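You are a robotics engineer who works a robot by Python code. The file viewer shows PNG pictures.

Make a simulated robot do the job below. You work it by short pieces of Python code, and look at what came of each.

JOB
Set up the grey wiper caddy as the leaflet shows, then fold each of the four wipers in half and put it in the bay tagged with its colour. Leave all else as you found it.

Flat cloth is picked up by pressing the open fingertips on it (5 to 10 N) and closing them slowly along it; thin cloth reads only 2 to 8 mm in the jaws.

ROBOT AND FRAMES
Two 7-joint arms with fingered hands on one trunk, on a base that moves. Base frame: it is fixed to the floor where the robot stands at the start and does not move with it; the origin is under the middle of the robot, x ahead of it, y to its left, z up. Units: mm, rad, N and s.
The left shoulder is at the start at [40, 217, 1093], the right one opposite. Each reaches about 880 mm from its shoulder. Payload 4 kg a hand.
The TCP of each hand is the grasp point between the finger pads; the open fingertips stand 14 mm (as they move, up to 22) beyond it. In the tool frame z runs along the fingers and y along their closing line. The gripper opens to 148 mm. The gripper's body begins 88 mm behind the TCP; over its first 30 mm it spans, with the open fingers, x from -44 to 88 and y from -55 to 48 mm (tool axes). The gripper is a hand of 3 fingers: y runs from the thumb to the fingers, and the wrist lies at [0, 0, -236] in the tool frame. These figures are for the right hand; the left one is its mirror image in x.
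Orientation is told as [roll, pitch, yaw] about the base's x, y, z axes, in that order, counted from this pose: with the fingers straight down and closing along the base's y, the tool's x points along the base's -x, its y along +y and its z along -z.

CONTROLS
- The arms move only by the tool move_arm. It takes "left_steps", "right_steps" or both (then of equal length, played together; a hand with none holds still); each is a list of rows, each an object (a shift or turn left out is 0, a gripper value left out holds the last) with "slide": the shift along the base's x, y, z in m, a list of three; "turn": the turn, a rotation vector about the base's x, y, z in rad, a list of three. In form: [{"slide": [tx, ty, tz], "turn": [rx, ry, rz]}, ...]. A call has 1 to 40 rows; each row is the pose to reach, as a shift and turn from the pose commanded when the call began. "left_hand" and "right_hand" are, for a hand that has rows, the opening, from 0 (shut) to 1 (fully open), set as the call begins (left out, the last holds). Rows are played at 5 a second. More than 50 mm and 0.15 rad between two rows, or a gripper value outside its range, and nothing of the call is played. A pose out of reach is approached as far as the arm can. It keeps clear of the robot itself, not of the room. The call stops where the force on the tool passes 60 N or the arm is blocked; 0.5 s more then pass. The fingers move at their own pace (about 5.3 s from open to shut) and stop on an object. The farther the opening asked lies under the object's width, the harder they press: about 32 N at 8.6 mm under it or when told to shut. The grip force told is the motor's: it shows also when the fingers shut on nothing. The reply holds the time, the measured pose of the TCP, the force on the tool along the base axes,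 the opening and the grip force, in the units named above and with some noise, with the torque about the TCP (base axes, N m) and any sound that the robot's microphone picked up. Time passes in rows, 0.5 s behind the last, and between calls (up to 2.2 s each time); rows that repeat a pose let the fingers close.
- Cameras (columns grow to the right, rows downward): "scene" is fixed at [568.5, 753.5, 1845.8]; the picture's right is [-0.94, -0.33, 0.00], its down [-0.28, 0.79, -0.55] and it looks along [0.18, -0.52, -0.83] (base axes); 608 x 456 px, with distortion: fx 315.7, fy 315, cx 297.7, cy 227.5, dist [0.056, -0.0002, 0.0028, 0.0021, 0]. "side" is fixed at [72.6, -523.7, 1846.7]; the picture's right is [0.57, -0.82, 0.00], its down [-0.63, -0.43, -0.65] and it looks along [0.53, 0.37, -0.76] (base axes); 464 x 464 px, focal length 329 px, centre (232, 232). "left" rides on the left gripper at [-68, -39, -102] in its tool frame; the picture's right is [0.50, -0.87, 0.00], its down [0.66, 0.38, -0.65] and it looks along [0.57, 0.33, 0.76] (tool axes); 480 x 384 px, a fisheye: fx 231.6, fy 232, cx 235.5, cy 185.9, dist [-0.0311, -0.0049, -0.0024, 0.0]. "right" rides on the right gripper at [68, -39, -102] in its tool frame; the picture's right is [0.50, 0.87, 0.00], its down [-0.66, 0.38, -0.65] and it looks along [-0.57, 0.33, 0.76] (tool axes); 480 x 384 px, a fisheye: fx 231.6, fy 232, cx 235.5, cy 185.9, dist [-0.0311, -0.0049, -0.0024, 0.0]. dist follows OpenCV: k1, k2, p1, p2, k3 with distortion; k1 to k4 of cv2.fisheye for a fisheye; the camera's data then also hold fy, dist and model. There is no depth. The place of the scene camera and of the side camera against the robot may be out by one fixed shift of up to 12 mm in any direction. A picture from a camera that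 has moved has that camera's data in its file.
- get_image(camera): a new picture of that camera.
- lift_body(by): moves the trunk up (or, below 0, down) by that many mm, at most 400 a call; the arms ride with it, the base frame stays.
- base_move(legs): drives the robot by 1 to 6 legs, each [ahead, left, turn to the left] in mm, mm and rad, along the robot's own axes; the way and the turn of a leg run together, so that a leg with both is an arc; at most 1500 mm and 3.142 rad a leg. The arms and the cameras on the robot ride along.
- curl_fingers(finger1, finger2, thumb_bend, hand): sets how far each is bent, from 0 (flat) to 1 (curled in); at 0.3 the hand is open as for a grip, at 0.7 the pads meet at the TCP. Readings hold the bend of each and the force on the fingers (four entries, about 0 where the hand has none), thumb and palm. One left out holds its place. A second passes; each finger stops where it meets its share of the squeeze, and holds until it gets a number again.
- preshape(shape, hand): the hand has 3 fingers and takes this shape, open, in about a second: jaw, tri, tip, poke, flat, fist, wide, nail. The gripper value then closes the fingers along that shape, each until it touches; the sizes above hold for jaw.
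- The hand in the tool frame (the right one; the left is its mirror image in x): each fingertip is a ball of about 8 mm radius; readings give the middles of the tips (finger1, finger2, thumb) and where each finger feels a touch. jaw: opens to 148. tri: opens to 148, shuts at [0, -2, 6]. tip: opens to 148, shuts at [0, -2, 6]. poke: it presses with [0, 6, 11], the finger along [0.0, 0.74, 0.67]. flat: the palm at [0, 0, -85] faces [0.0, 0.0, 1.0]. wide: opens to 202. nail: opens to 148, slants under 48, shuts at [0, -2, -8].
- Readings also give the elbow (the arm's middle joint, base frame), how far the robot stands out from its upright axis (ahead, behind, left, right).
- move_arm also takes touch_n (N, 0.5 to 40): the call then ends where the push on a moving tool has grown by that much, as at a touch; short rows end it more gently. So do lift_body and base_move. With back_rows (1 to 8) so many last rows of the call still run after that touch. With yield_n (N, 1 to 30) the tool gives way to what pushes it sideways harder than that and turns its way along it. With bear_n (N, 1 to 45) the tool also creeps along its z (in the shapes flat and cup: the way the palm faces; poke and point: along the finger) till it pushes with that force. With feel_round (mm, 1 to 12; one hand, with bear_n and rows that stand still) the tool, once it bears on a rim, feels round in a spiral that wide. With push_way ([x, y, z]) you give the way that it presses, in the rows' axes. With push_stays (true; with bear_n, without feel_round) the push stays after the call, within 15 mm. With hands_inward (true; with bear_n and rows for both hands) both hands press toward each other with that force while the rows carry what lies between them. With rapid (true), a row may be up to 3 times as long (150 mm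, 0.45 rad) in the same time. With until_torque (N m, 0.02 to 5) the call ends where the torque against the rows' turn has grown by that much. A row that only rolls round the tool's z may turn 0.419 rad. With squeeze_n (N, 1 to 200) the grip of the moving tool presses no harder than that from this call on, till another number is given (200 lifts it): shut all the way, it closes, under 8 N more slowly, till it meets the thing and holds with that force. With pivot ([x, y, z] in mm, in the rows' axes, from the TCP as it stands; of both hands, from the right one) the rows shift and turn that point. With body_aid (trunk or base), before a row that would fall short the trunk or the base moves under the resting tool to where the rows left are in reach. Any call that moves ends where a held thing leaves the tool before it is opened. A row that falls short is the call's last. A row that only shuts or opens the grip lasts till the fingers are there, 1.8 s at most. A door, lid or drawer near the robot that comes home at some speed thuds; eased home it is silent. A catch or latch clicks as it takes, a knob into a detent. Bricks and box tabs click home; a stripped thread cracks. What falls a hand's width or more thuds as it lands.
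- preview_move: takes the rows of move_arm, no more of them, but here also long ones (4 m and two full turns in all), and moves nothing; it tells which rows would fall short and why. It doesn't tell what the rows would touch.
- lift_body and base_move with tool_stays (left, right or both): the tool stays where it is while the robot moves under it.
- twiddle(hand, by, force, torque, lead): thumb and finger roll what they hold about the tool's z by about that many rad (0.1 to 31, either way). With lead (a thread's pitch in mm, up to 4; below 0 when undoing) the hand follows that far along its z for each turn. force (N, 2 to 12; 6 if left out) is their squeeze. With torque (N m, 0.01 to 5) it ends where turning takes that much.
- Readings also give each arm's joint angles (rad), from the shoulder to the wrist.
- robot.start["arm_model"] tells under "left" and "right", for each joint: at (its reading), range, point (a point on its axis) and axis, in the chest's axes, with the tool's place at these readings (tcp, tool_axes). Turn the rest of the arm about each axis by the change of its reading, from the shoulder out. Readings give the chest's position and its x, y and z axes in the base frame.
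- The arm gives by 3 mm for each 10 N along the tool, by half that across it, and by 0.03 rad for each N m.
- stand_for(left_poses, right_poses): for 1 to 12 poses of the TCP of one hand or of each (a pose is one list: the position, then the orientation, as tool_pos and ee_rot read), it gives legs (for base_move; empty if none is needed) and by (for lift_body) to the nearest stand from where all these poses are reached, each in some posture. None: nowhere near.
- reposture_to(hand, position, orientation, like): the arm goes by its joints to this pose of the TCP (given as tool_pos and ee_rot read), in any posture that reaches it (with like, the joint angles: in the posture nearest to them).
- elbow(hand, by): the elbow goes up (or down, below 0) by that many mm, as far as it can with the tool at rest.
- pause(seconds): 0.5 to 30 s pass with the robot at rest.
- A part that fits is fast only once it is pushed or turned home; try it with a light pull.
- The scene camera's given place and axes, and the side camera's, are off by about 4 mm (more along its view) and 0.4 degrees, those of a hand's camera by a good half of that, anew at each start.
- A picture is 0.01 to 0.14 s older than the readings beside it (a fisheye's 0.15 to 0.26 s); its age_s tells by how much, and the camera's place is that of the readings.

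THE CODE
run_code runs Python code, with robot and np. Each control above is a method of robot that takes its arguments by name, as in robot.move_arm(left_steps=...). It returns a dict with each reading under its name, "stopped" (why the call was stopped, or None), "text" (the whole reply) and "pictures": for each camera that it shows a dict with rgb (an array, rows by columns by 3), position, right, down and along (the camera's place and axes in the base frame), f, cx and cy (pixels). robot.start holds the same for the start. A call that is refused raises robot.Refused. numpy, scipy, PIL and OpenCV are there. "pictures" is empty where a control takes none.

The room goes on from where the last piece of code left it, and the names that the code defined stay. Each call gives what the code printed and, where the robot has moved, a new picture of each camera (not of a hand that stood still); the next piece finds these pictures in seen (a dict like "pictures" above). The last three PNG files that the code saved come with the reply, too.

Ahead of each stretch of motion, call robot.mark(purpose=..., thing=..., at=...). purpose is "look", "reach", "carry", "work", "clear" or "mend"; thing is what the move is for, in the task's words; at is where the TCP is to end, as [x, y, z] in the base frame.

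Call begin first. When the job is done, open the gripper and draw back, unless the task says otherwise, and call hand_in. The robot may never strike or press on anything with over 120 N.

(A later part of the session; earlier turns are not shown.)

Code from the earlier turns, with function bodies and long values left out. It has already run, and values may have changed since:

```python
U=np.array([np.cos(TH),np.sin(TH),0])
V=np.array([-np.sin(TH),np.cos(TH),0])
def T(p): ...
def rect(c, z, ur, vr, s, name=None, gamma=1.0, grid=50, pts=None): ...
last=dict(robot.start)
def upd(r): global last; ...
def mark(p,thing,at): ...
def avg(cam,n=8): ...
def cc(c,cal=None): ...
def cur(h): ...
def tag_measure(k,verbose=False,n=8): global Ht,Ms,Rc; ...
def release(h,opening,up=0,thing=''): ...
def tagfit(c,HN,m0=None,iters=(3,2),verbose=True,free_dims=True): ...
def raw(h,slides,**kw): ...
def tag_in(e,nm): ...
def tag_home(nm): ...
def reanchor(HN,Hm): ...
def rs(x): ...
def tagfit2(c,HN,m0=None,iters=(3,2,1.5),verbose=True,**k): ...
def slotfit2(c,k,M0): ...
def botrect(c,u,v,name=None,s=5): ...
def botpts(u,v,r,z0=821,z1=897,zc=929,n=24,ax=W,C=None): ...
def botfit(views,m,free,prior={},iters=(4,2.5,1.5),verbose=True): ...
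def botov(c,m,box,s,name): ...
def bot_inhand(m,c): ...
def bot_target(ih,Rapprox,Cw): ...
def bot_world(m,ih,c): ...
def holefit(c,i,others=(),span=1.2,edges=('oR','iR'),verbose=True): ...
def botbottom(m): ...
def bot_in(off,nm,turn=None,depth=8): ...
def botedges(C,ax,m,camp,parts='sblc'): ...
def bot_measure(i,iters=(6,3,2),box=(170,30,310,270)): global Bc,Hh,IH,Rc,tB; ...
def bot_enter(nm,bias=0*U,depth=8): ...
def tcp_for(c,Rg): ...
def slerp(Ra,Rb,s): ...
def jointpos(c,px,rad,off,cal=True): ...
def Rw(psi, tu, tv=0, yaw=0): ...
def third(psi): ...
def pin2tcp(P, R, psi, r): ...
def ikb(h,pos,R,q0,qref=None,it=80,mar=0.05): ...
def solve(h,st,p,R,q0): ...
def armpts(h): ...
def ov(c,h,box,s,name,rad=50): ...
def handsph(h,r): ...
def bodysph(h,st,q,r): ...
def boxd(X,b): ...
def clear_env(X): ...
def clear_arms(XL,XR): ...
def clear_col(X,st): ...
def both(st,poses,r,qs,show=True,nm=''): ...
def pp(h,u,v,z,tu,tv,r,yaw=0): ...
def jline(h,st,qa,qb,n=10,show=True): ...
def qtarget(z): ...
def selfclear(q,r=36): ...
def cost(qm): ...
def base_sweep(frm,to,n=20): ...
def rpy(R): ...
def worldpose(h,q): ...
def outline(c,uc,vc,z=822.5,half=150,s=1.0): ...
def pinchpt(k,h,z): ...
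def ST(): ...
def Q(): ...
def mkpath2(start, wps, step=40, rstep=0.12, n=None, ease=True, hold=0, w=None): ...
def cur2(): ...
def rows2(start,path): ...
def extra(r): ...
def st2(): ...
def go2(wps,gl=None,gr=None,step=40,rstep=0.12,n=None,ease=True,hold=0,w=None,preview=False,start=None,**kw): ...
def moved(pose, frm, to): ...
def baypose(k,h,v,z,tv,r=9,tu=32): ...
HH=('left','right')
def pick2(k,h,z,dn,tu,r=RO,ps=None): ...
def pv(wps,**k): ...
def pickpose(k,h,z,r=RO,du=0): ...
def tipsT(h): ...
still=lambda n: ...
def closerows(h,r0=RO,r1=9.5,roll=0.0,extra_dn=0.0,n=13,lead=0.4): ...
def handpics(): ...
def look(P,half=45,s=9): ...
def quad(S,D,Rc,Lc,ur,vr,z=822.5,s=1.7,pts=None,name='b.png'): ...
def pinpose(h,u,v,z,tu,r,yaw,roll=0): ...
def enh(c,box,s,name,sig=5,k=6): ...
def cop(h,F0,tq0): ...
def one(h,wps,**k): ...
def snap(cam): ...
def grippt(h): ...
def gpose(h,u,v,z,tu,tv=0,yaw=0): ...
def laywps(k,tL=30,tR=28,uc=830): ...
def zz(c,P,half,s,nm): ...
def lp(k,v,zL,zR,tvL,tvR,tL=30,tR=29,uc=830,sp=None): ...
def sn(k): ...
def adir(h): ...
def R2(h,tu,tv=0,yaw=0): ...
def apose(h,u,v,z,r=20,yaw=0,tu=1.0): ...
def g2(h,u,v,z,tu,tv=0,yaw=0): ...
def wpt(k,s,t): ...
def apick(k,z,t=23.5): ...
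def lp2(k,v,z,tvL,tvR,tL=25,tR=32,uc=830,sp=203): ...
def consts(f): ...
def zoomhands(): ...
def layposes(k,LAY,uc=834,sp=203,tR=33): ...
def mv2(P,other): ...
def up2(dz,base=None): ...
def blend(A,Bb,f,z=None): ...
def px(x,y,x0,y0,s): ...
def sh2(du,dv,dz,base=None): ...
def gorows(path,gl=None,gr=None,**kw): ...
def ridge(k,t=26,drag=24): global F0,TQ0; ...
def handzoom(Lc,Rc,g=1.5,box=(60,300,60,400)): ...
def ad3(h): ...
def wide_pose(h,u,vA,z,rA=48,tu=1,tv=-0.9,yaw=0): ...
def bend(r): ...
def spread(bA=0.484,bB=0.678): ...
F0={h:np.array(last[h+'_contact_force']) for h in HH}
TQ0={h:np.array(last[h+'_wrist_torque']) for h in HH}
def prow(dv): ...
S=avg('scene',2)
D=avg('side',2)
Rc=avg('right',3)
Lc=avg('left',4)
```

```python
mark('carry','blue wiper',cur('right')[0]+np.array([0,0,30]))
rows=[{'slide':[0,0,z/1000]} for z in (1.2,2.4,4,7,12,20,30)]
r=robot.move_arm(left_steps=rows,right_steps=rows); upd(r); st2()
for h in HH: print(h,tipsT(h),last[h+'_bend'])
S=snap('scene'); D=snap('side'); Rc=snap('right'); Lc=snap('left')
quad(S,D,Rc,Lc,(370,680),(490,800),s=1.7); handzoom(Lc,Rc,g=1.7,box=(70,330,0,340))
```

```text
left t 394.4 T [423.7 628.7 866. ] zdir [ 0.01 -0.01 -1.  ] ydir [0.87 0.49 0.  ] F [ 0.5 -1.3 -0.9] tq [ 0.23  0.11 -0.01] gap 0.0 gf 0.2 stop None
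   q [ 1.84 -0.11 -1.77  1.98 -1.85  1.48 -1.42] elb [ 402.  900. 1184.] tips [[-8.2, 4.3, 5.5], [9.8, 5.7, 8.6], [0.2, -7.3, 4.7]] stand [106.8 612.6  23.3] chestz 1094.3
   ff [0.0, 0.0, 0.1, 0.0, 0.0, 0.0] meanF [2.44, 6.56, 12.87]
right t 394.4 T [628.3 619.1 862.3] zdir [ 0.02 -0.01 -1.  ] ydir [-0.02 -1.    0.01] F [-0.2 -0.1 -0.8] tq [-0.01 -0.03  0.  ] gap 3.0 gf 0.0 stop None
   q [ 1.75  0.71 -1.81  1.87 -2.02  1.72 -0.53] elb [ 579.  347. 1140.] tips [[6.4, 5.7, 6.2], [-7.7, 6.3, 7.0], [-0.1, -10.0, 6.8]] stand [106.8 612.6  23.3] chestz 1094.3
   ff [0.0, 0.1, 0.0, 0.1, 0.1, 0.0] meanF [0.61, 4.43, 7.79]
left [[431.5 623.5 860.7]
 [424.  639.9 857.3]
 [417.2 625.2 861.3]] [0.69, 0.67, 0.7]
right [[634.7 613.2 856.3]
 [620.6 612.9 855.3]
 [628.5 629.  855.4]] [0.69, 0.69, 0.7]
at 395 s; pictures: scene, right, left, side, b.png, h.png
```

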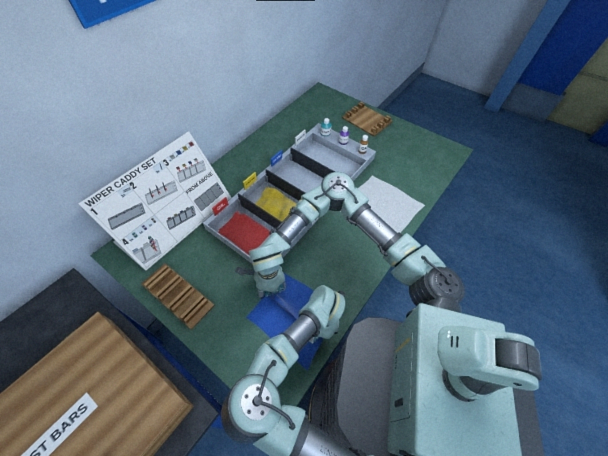

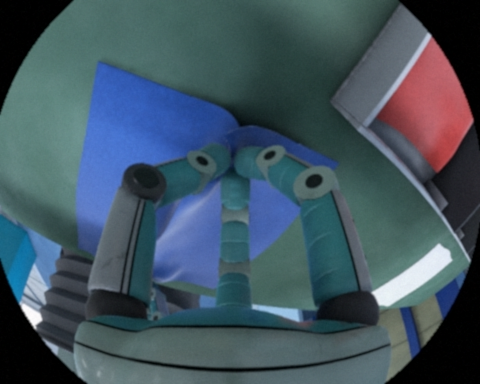

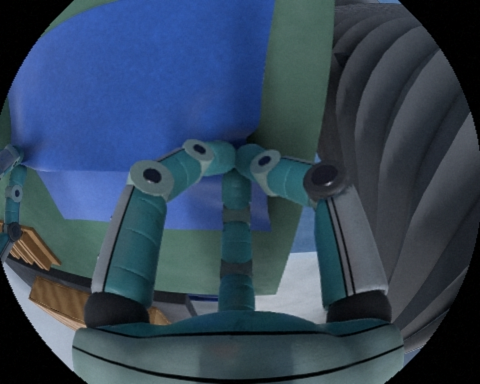

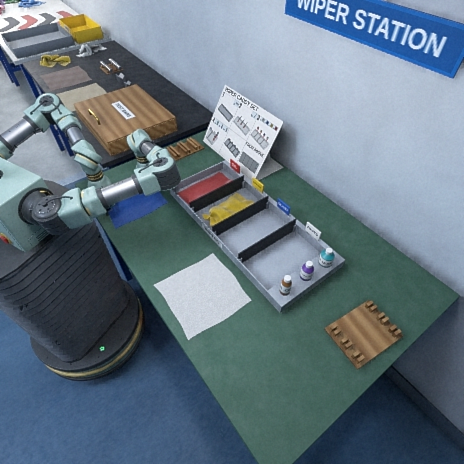

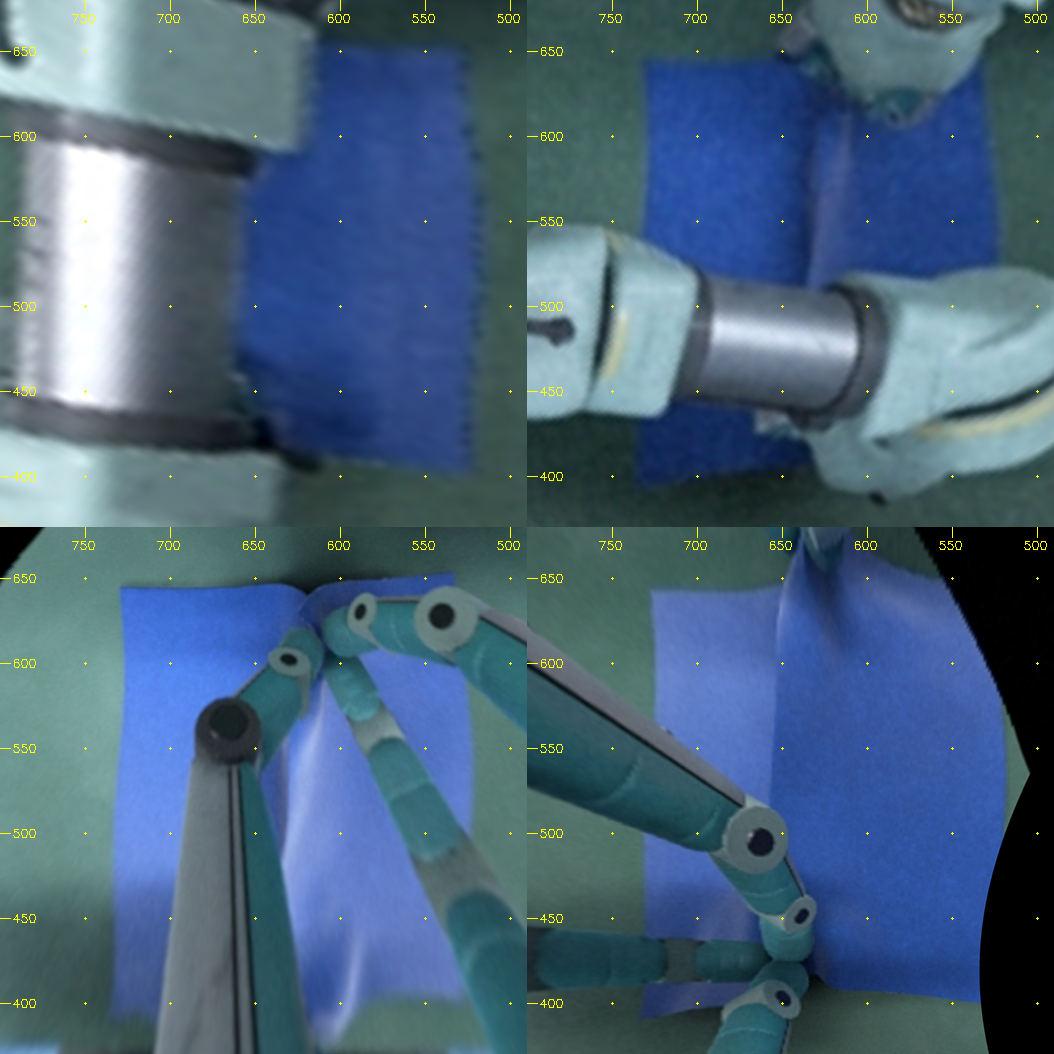

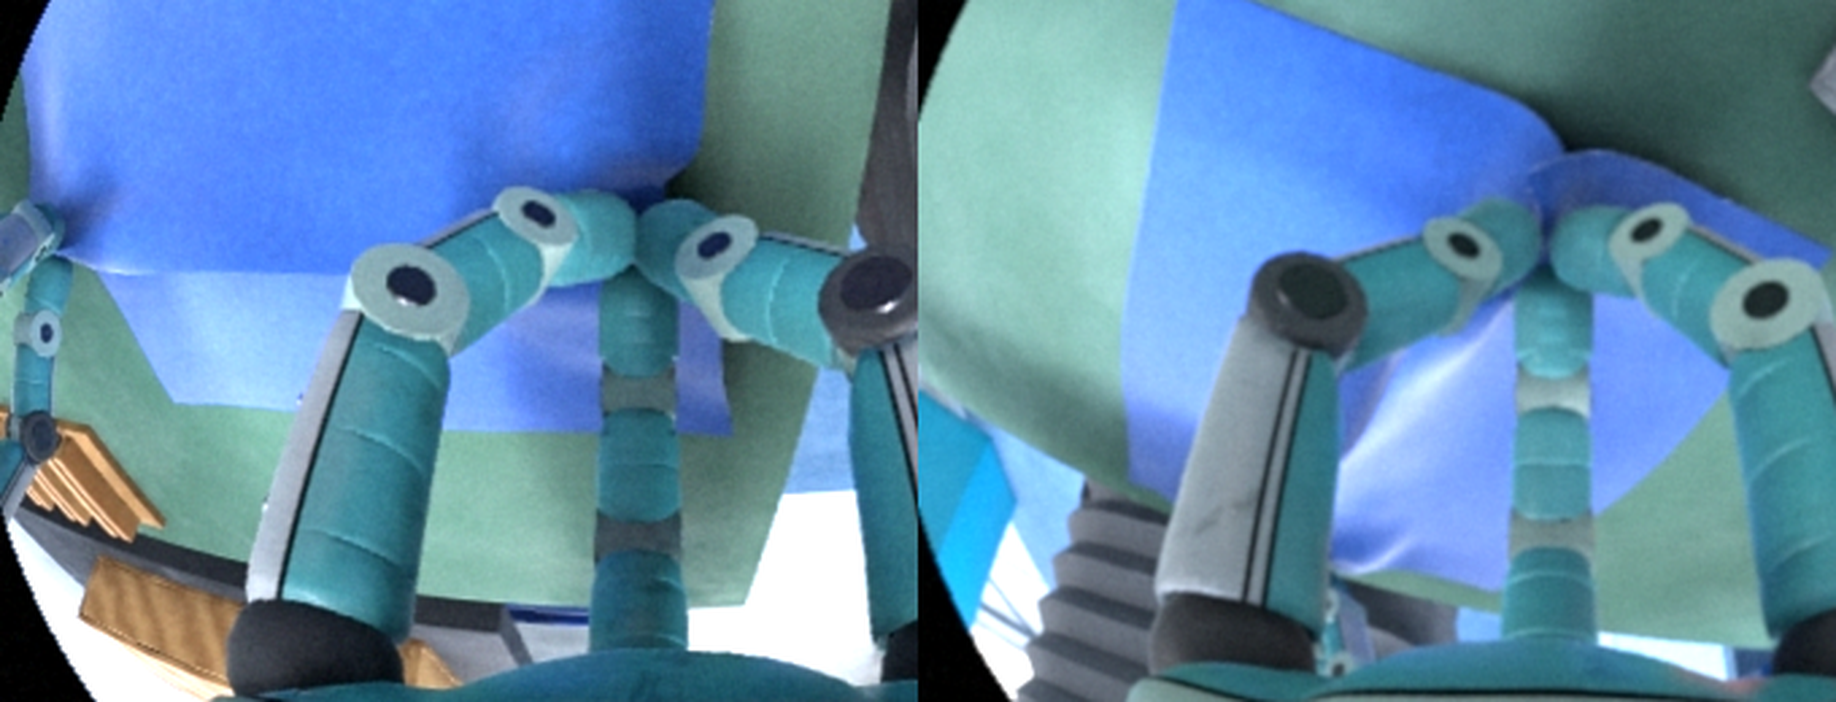

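```python
rows=lambda dz:[{'slide':[0,0,dz*f/1000]} for f in (0.25,0.6,1)]
r=robot.move_arm(left_steps=rows(20),right_steps=rows(23)); upd(r); st2()
for h in HH: print(h,tipsT(h),last[h+'_bend'])
S=snap('scene'); D=snap('side'); Rc=snap('right'); Lc=snap('left')
quad(S,D,Rc,Lc,(370,680),(490,800),s=1.7); handzoom(Lc,Rc,g=1.7,box=(70,330,0,340))
```

```text
left t 395.7 T [423.6 629.  885.9] zdir [ 0.01 -0.01 -1.  ] ydir [0.87 0.49 0.  ] F [ 0.1 -0.7 -1.4] tq [ 0.12  0.04 -0.02] gap 0.0 gf 0.1 stop None
   q [ 1.87 -0.1  -1.74  1.98 -1.82  1.5  -1.45] elb [ 399.  902. 1198.] tips [[-8.2, 4.3, 5.5], [9.8, 5.7, 8.6], [0.2, -7.3, 4.7]] stand [106.8 612.6  23.3] chestz 1094.3
   ff [0.0, 0.0, 0.0, 0.0, 0.0, 0.0] meanF [2.44, 6.56, 12.87]
right t 395.7 T [627.8 619.2 885.6] zdir [ 0.02 -0.01 -1.  ] ydir [-0.02 -1.    0.01] F [-0.3 -0.7 -0.8] tq [ 0.11 -0.06 -0.01] gap 3.0 gf 0.0 stop None
   q [ 1.79  0.7  -1.8   1.86 -2.    1.76 -0.56] elb [ 577.  346. 1154.] tips [[6.4, 5.7, 6.2], [-7.7, 6.3, 7.0], [-0.1, -10.0, 6.8]] stand [106.8 612.6  23.3] chestz 1094.3
   ff [0.1, 0.1, 0.1, 0.0, 0.0, 0.0] meanF [0.61, 4.43, 7.79]
left [[431.4 623.9 880.6]
 [423.9 640.3 877.2]
 [417.2 625.6 881.2]] [0.69, 0.67, 0.7]
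right [[634.2 613.3 879.6]
 [620.1 612.9 878.5]
 [628.  629.1 878.7]] [0.69, 0.69, 0.7]
at 396 s; pictures: scene, right, left, side, b.png, h.png
```

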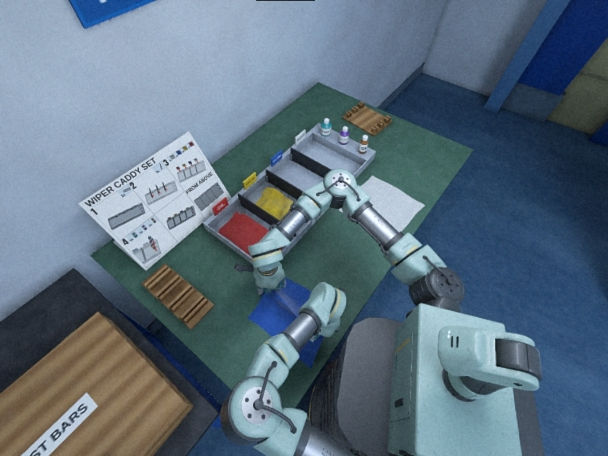

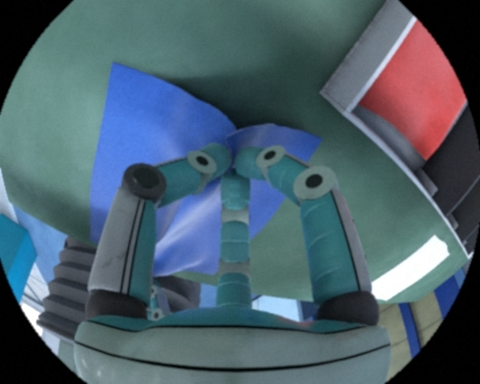

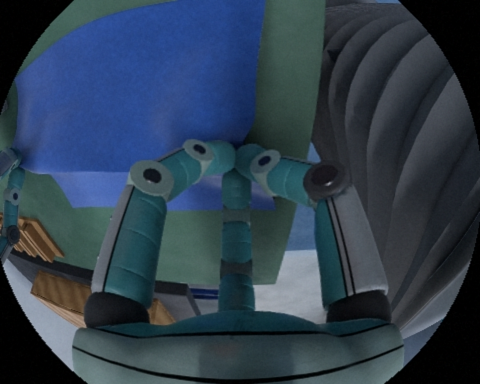

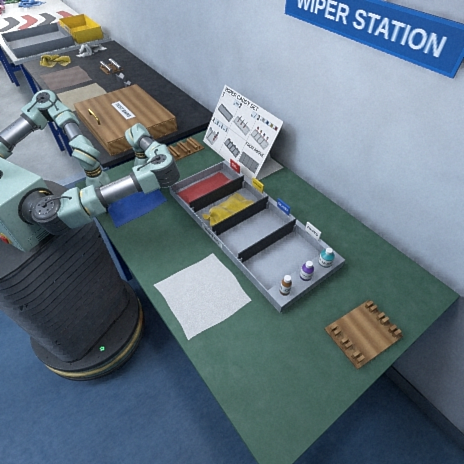

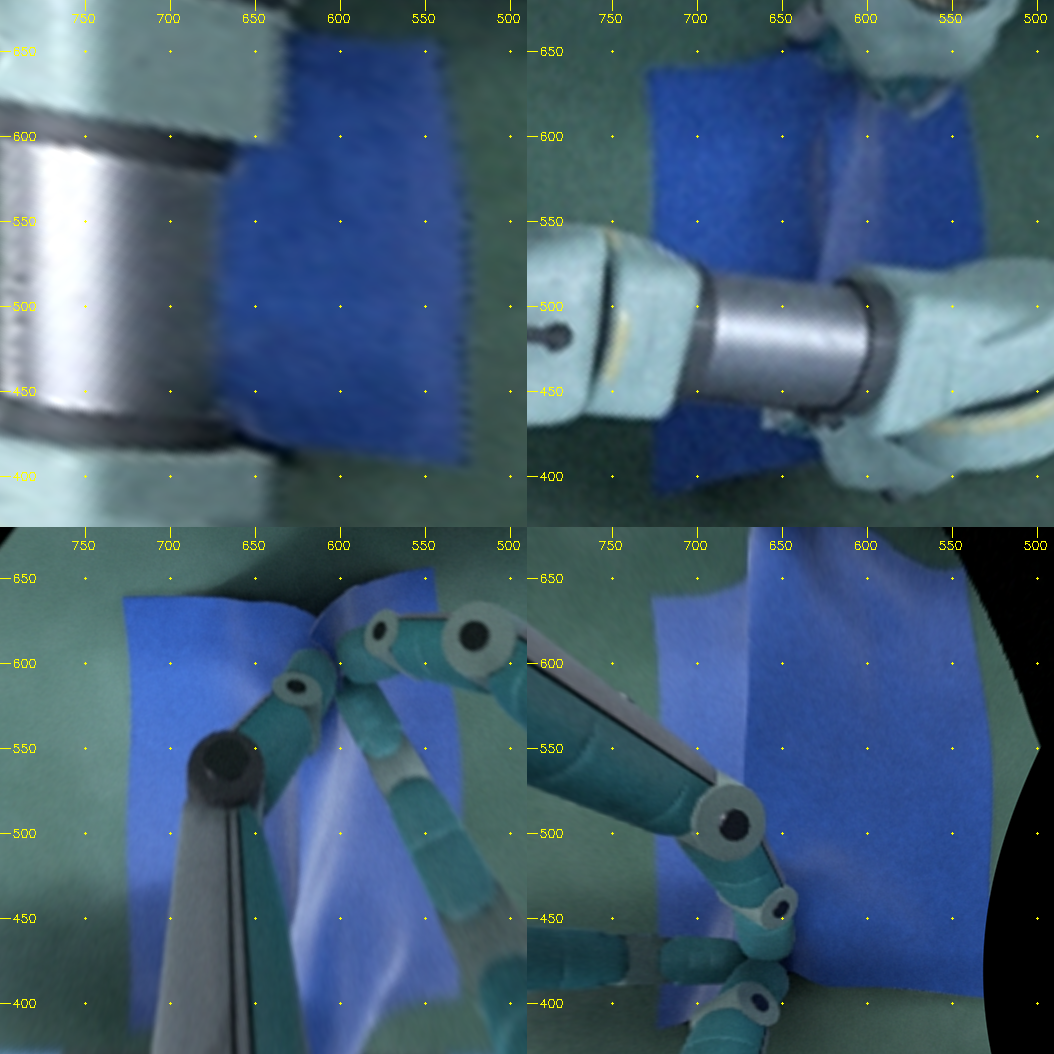

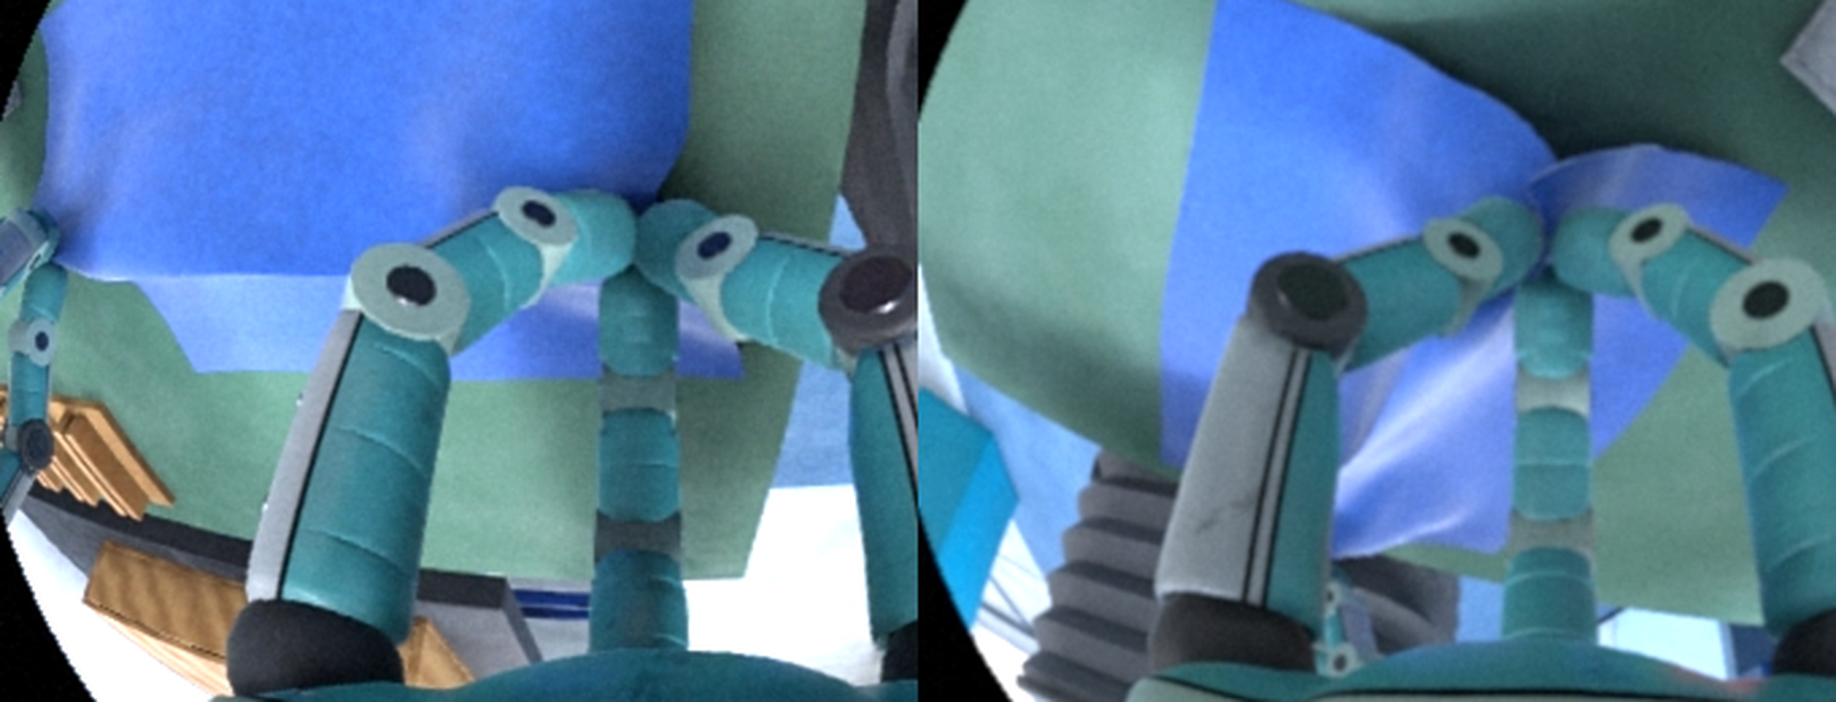

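```python
im=rect(cc(S),821.5,(330,1000),(480,960),1.3,name='b.png')
s0=cur2()
def sh(dl,dr,base=None):
    b=base or cur2(); return {h:(b[h][0]+d_[0]*U+d_[1]*V+np.array([0,0,d_[2]]),b[h][1]) for h,d_ in (('left',dl),('right',dr))}
print(pv([sh((0,25,-42),(0,28,-43)),sh((-8,70,-25),(-8,85,-25)),sh((-8,70,-47),(-8,85,-49)),sh((0,147,-47),(-6,161,-49))]))
```

```text
(7, ['every row is in reach'])
at 396 s; pictures: scene, side, b.png
```

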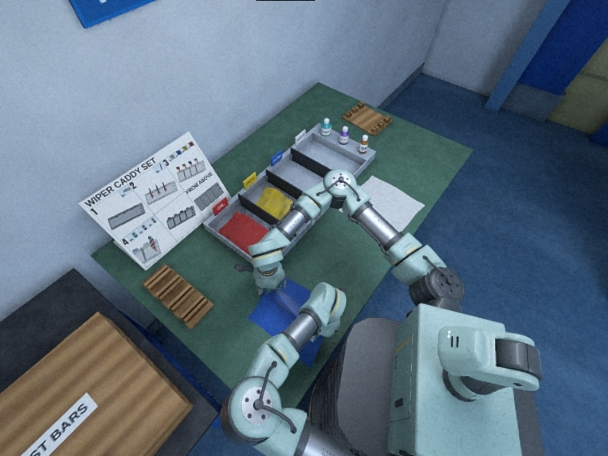

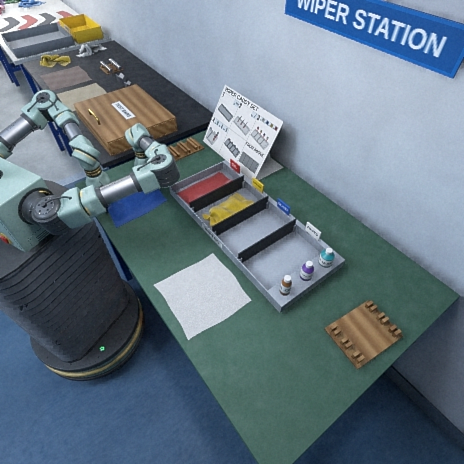

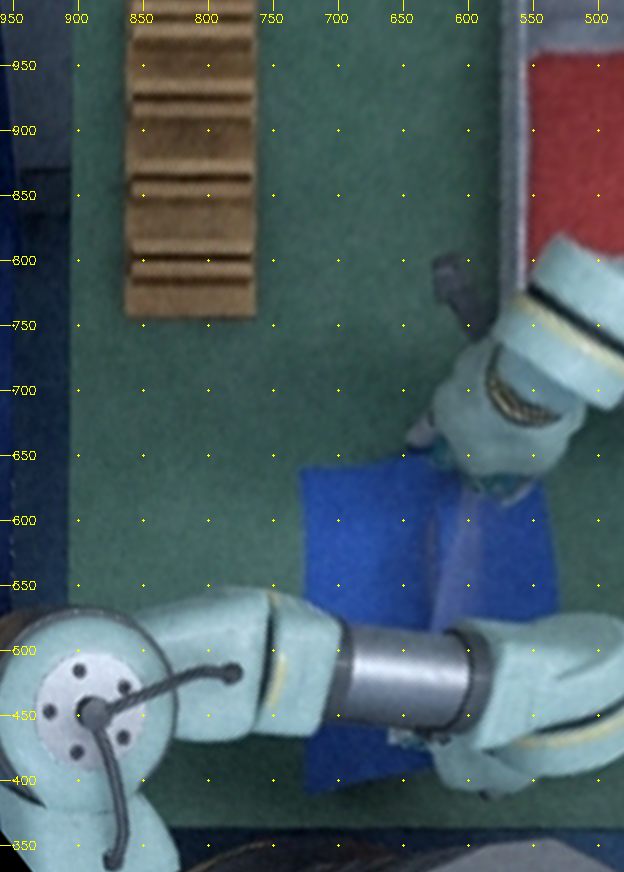

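```python
mark('mend','blue wiper (set it down, the pinch was off-centre)',sh((0,25,-42),(0,28,-43))['right'][0])
go2([sh((0,25,-42),(0,28,-43))],step=12)
b0=cur2()
gorows([sh((0,0,0),(0,0,0)),sh((0,0,2),(0,0,2)),sh((0,1,12),(0,1,12)),sh((-1,10,24),(-1,12,24)),sh((-4,26,27),(-3,32,27)),sh((-6,38,22),(-5,46,22))],gl=20/148,gr=20/148)
for h in HH: print(h,tipsT(h))
S=snap('scene'); D=snap('side'); Rc=snap('right'); Lc=snap('left')
quad(S,D,Rc,Lc,(370,680),(500,810),s=1.7)
```

```text
left t 397.5 T [423.7 653.7 844.3] zdir [ 0.01 -0.01 -1.  ] ydir [0.87 0.49 0.01] F [ 1.7 -0.4  0.3] tq [0.04 0.16 0.  ] gap 0.0 gf 0.1 stop None
   q [ 1.81 -0.05 -1.83  2.02 -1.9   1.44 -1.41] elb [ 401.  922. 1172.] tips [[-9.7, 3.6, 6.4], [9.8, 5.7, 8.6], [0.2, -7.3, 4.7]] stand [106.8 612.6  23.3] chestz 1094.3
   ff [0.1, 0.0, 0.0, 0.1, 0.0, 0.0] meanF [2.44, 6.56, 12.87]
right t 397.5 T [628.1 647.2 843.3] zdir [ 0.02 -0.02 -1.  ] ydir [-0.02 -1.    0.01] F [-1.7  0.4  1.3] tq [-0.14 -0.14 -0.01] gap 3.0 gf 0.0 stop None
   q [ 1.7   0.63 -1.8   1.81 -2.04  1.69 -0.5 ] elb [ 587.  375. 1128.] tips [[6.4, 5.7, 6.2], [-7.7, 6.3, 7.0], [-0.1, -10.0, 6.8]] stand [106.8 612.6  23.3] chestz 1094.3
   ff [0.1, 0.0, 0.0, 0.1, 0.1, 0.1] meanF [0.61, 4.43, 7.79]
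left t 399.8 T [417.7 691.9 866.1] zdir [ 0.01 -0.01 -1.  ] ydir [0.87 0.49 0.  ] F [ 0.7 -0.9 -0.3] tq [0.17 0.13 0.01] gap 20.4 gf 0.1 stop None
   q [ 1.85  0.06 -1.82  2.11 -1.87  1.45 -1.46] elb [ 383.  959. 1190.] tips [[-13.8, 9.2, 6.3], [14.6, 9.0, 6.2], [0.0, -18.8, 5.6]] stand [106.8 612.6  23.3] chestz 1094.3
   ff [0.0, 0.0, 0.0, 0.1, 0.0, 0.0] meanF [2.44, 6.56, 12.87]
right t 399.8 T [622.6 693.6 865.3] zdir [ 0.02 -0.02 -1.  ] ydir [-0.02 -1.    0.02] F [-0.1 -0.9 -0.2] tq [ 0.14 -0.03 -0.01] gap 19.2 gf 0.0 stop None
   q [ 1.73  0.51 -1.78  1.72 -2.01  1.73 -0.49] elb [ 589.  418. 1141.] tips [[16.1, 8.4, 6.0], [-15.7, 9.4, 5.7], [0.2, -18.0, 6.2]] stand [106.8 612.6  23.3] chestz 1094.3
   ff [0.1, 0.0, 0.1, 0.0, 0.0, 0.0] meanF [0.61, 4.43, 7.79]
left [[432.5 684.3 860.1]
 [418.6 709.  859.6]
 [401.4 682.7 860.4]]
right [[638.7 684.8 859.7]
 [606.8 684.3 859.4]
 [623.2 711.5 858.8]]
at 400 s; pictures: scene, right, left, side, b.png
```

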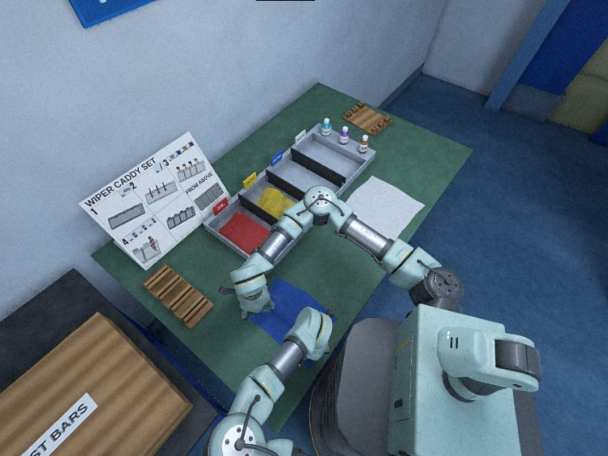

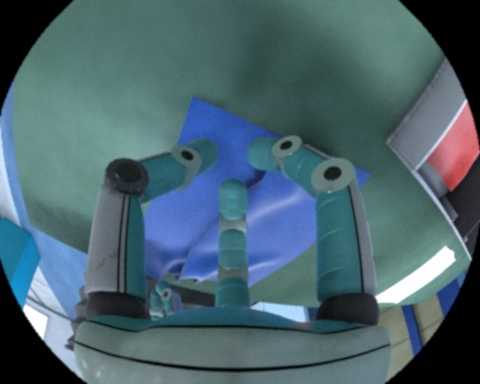

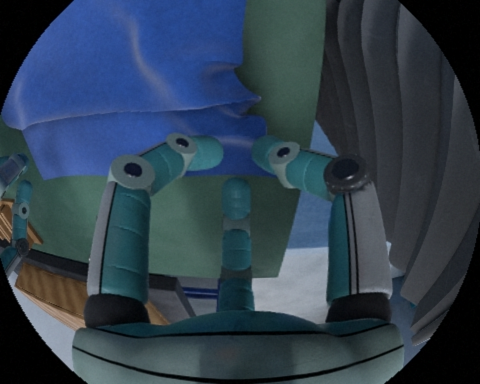

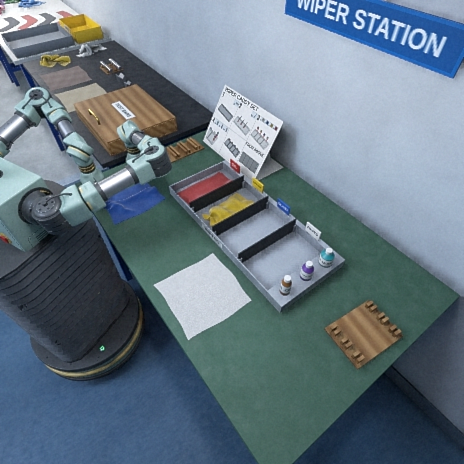

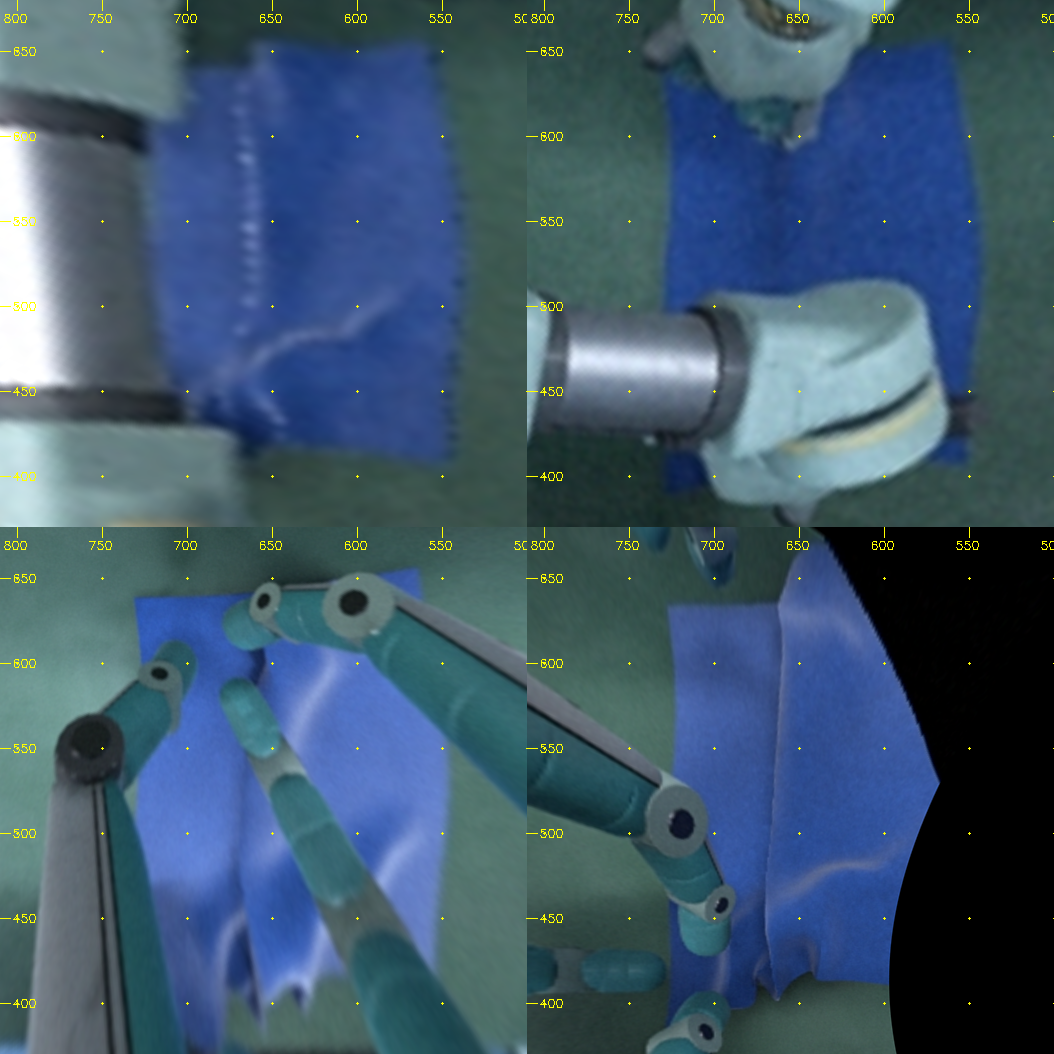

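```python
s0=cur2()
print(pv([sh((0,10,-25),(0,11,-24.5)),sh((2,94,-29),(2,101,-29))]))
mark('mend','blue wiper (smooth it flat)',sh((2,94,-29),(2,101,-29))['right'][0])
gorows([sh((0,4,-5),(0,5,-5)),sh((0,9,-14),(0,10,-14)),sh((0,10,-22),(0,11,-21.5)),sh((0,10,-25),(0,11,-24.5))])
F0={h:np.array(last[h+'_contact_force']) for h in HH}; TQ0={h:np.array(last[h+'_wrist_torque']) for h in HH}
fr=[0,0,0,0.03,0.1,0.2,0.32,0.45,0.58,0.71,0.83,0.93,1]
def dr(du,dv): return [{'slide':list((U*du+V*dv)*f/1000)} for f in fr]
r=robot.move_arm(left_steps=dr(2,84),right_steps=dr(2,90),bear_n=4.5,push_way=[0,0,-1]); upd(r); extra(r); st2()
for h in HH: print(h,tipsT(h),cop(h,F0[h],TQ0[h]))
S=avg('scene',2); D=avg('side',2); Rc=avg('right',2); Lc=avg('left',2)
quad(S,D,Rc,Lc,(370,680),(530,840),s=1.7)
```

```text
(5, ['every row is in reach'])
left t 401.2 T [417.5 702.1 840.8] zdir [ 0.01 -0.01 -1.  ] ydir [0.87 0.49 0.  ] F [ 0.6 -0.9  0. ] tq [0.15 0.1  0.01] gap 20.4 gf 0.0 stop None
   q [ 1.81  0.07 -1.87  2.12 -1.93  1.42 -1.45] elb [ 384.  967. 1174.] tips [[-13.8, 9.2, 6.3], [14.6, 9.0, 6.2], [0.0, -18.8, 5.6]] stand [106.8 612.6  23.3] chestz 1094.3
   ff [0.0, 0.1, 0.0, 0.0, 0.1, 0.0] meanF [2.44, 6.56, 12.87]
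right t 401.2 T [623.1 704.9 840.4] zdir [ 0.02 -0.01 -1.  ] ydir [-0.02 -1.    0.01] F [ 0.6 -0.1  0. ] tq [0.01 0.1  0.01] gap 19.2 gf 0.1 stop None
   q [ 1.68  0.48 -1.78  1.69 -2.03  1.69 -0.46] elb [ 590.  430. 1125.] tips [[16.1, 8.4, 6.0], [-15.7, 9.4, 5.7], [0.2, -18.0, 6.2]] stand [106.8 612.6  23.3] chestz 1094.3
   ff [0.0, 0.1, 0.0, 0.0, 0.0, 0.1] meanF [0.61, 4.43, 7.79]
left t 404.5 T [419.7 784.1 837.4] zdir [ 0.01 -0.02 -1.  ] ydir [0.88 0.48 0.  ] F [ 0.5 -4.1  3.6] tq [0.13 0.12 0.02] gap 19.6 gf 0.0 stop None
   q [ 1.83  0.3  -1.95  2.17 -1.93  1.38 -1.61] elb [ 343. 1038. 1177.] tips [[-13.8, 9.2, 6.3], [14.6, 9.0, 6.2], [0.0, -18.8, 5.6]] stand [106.8 612.6  23.3] chestz 1094.3
   ff [0.1, 0.1, 0.1, 0.1, 0.1, 0.0] meanF [2.44, 6.56, 12.87]
right t 404.5 T [624.8 792.6 836.2] zdir [ 0.01 -0.02 -1.  ] ydir [-0.02 -1.    0.02] F [-0.4 -4.6  6.7] tq [-0.06  0.06  0.07] gap 19.6 gf 0.1 stop None
   q [ 1.65  0.23 -1.78  1.38 -1.99  1.7  -0.53] elb [ 579.  521. 1118.] tips [[16.1, 8.4, 6.0], [-15.3, 11.2, 6.3], [0.2, -18.0, 6.2]] stand [106.8 612.6  23.3] chestz 1094.3
   ff [0.0, 0.0, 0.1, 0.1, 0.0, 0.0] meanF [0.61, 4.43, 7.79]
left [[434.5 776.4 831.4]
 [420.6 801.1 830.9]
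 [403.4 774.9 831.7]] (array([-4.4, -4.4]), np.float64(3.6))
right [[640.9 783.7 830.7]
 [609.4 781.5 829.9]
 [625.4 810.4 829.7]] (array([  5.2, -10.9]), np.float64(6.7))
at 404 s; pictures: scene, right, left, side, b.png
```

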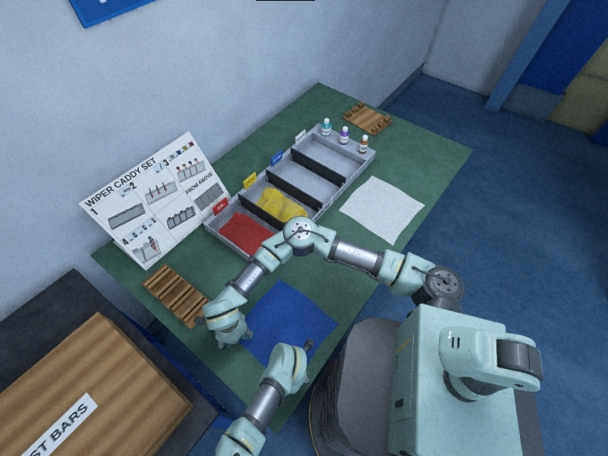

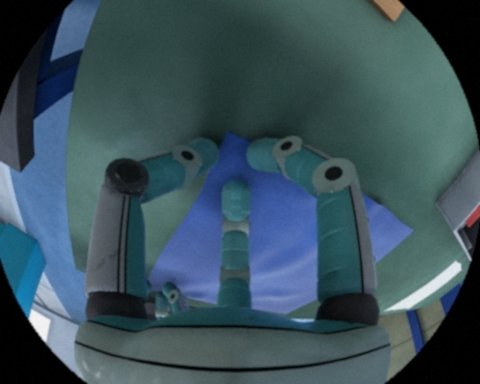

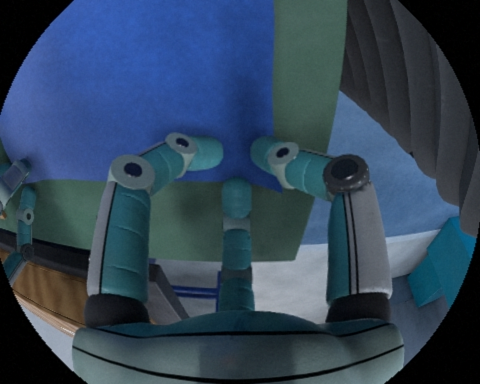

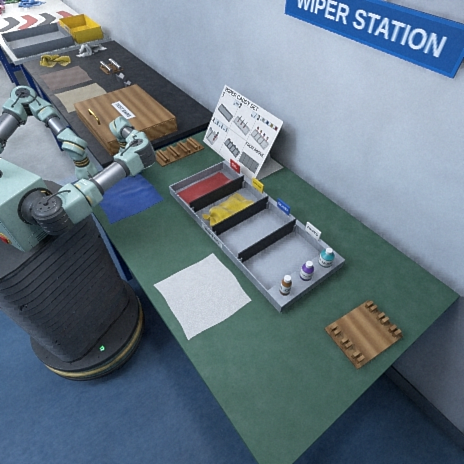

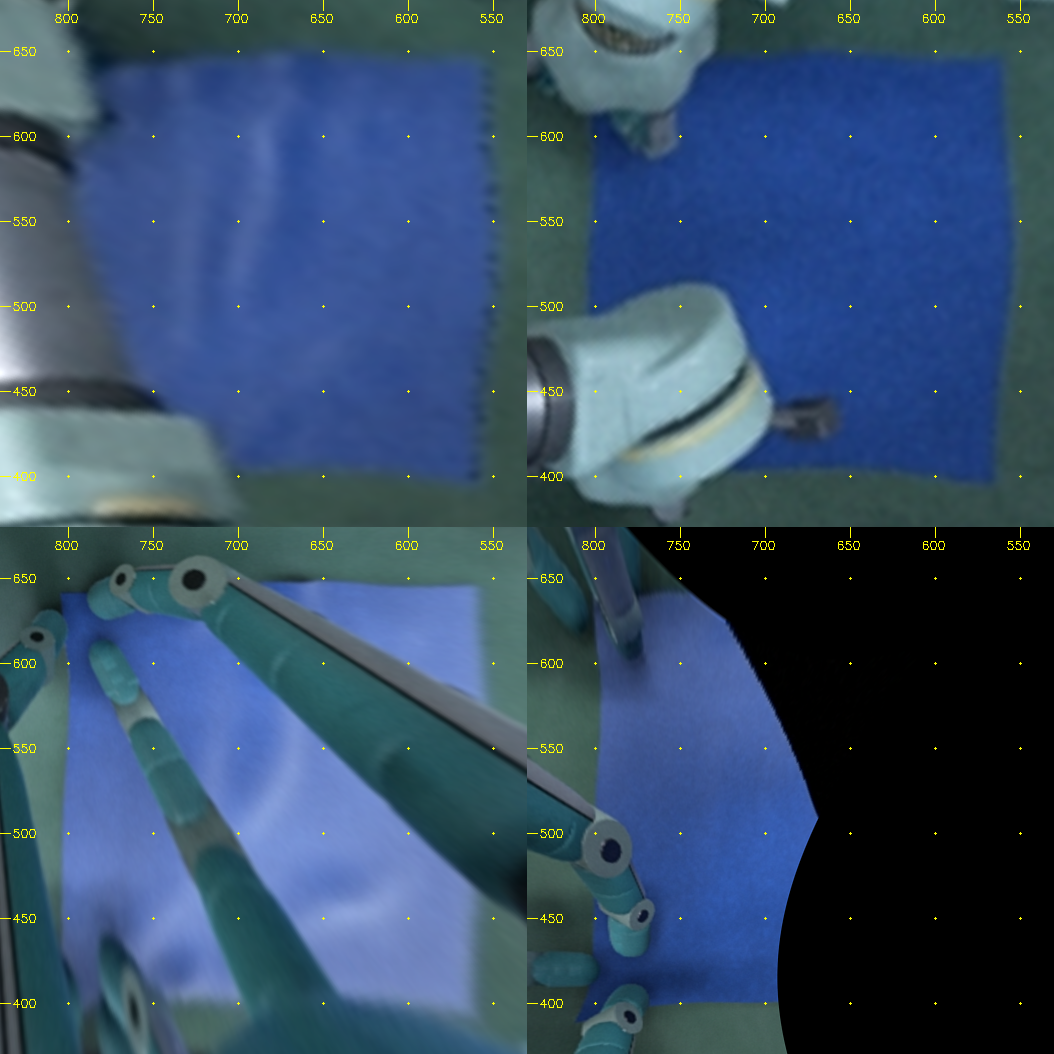

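```python
PW={'left':wide_pose('left',424,707.5,842,rA=41.5,tv=-0.4,yaw=-0.5),'right':wide_pose('right',626,704.5,842,rA=37.5,tv=-0.9,yaw=-0.5)}
mark('reach','blue wiper',PW['right'][0])
s0=cur2()
# the push left the commanded pose a little ahead of the measured one
lead={h:np.array([0,0,0.0]) for h in HH}
gorows([sh((0,-1,5),(0,-1,6)),blend(s0,PW,0.1,850),blend(s0,PW,0.35,853),blend(s0,PW,0.65,853),blend(s0,PW,0.9,851),PW])
r=robot.curl_fingers(finger1=0.678,finger2=0.678,thumb_bend=0.545,hand='right'); upd(r)
r=robot.curl_fingers(finger1=0.678,finger2=0.523,thumb_bend=0.678,hand='left'); upd(r)
for h in HH: print(h,tipsT(h),last[h+'_bend'])
S=avg('scene',2); D=avg('side',2); Rc=avg('right',3); Lc=avg('left',3)
quad(S,D,Rc,Lc,(370,680),(530,840),s=1.7)
```

```text
left t 406.3 T [422.9 668.3 845.7] zdir [ 0.01 -0.   -1.  ] ydir [0.87 0.49 0.01] F [ 0.3 -0.5 -0.4] tq [0.1  0.08 0.  ] gap 20.7 gf 0.3 stop None
   q [ 1.82 -0.03 -1.85  2.05 -1.9   1.44 -1.41] elb [ 396.  931. 1177.] tips [[-13.8, 9.2, 6.3], [16.0, 8.5, 6.1], [0.0, -18.8, 5.6]] stand [106.8 612.6  23.3] chestz 1094.3
   ff [0.0, 0.0, 0.1, 0.0, 0.0, 0.0] meanF [2.44, 6.56, 12.87]
right t 406.3 T [625.4 668.9 846.3] zdir [ 0.02 -0.01 -1.  ] ydir [-0.01 -1.    0.01] F [ 0.   0.9 -0.9] tq [-0.17 -0.   -0.01] gap 20.0 gf 0.0 stop None
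   q [ 1.71  0.57 -1.81  1.77 -2.02  1.68 -0.48] elb [ 588.  396. 1132.] tips [[16.1, 8.4, 6.0], [-15.9, 9.5, 5.1], [0.2, -18.0, 6.2]] stand [106.8 612.6  23.3] chestz 1094.3
   ff [0.0, 0.1, 0.0, 0.0, 0.1, 0.0] meanF [0.61, 4.43, 7.79]
left [[435.  660.9 839.9]
 [423.6 708.2 839.1]
 [411.6 661.2 839.4]] [0.67, 0.52, 0.67]
right [[636.8 662.1 841.3]
 [613.6 662.2 839.8]
 [626.9 706.5 839.2]] [0.67, 0.67, 0.55]
at 408 s; pictures: scene, right, left, side, b.png
```

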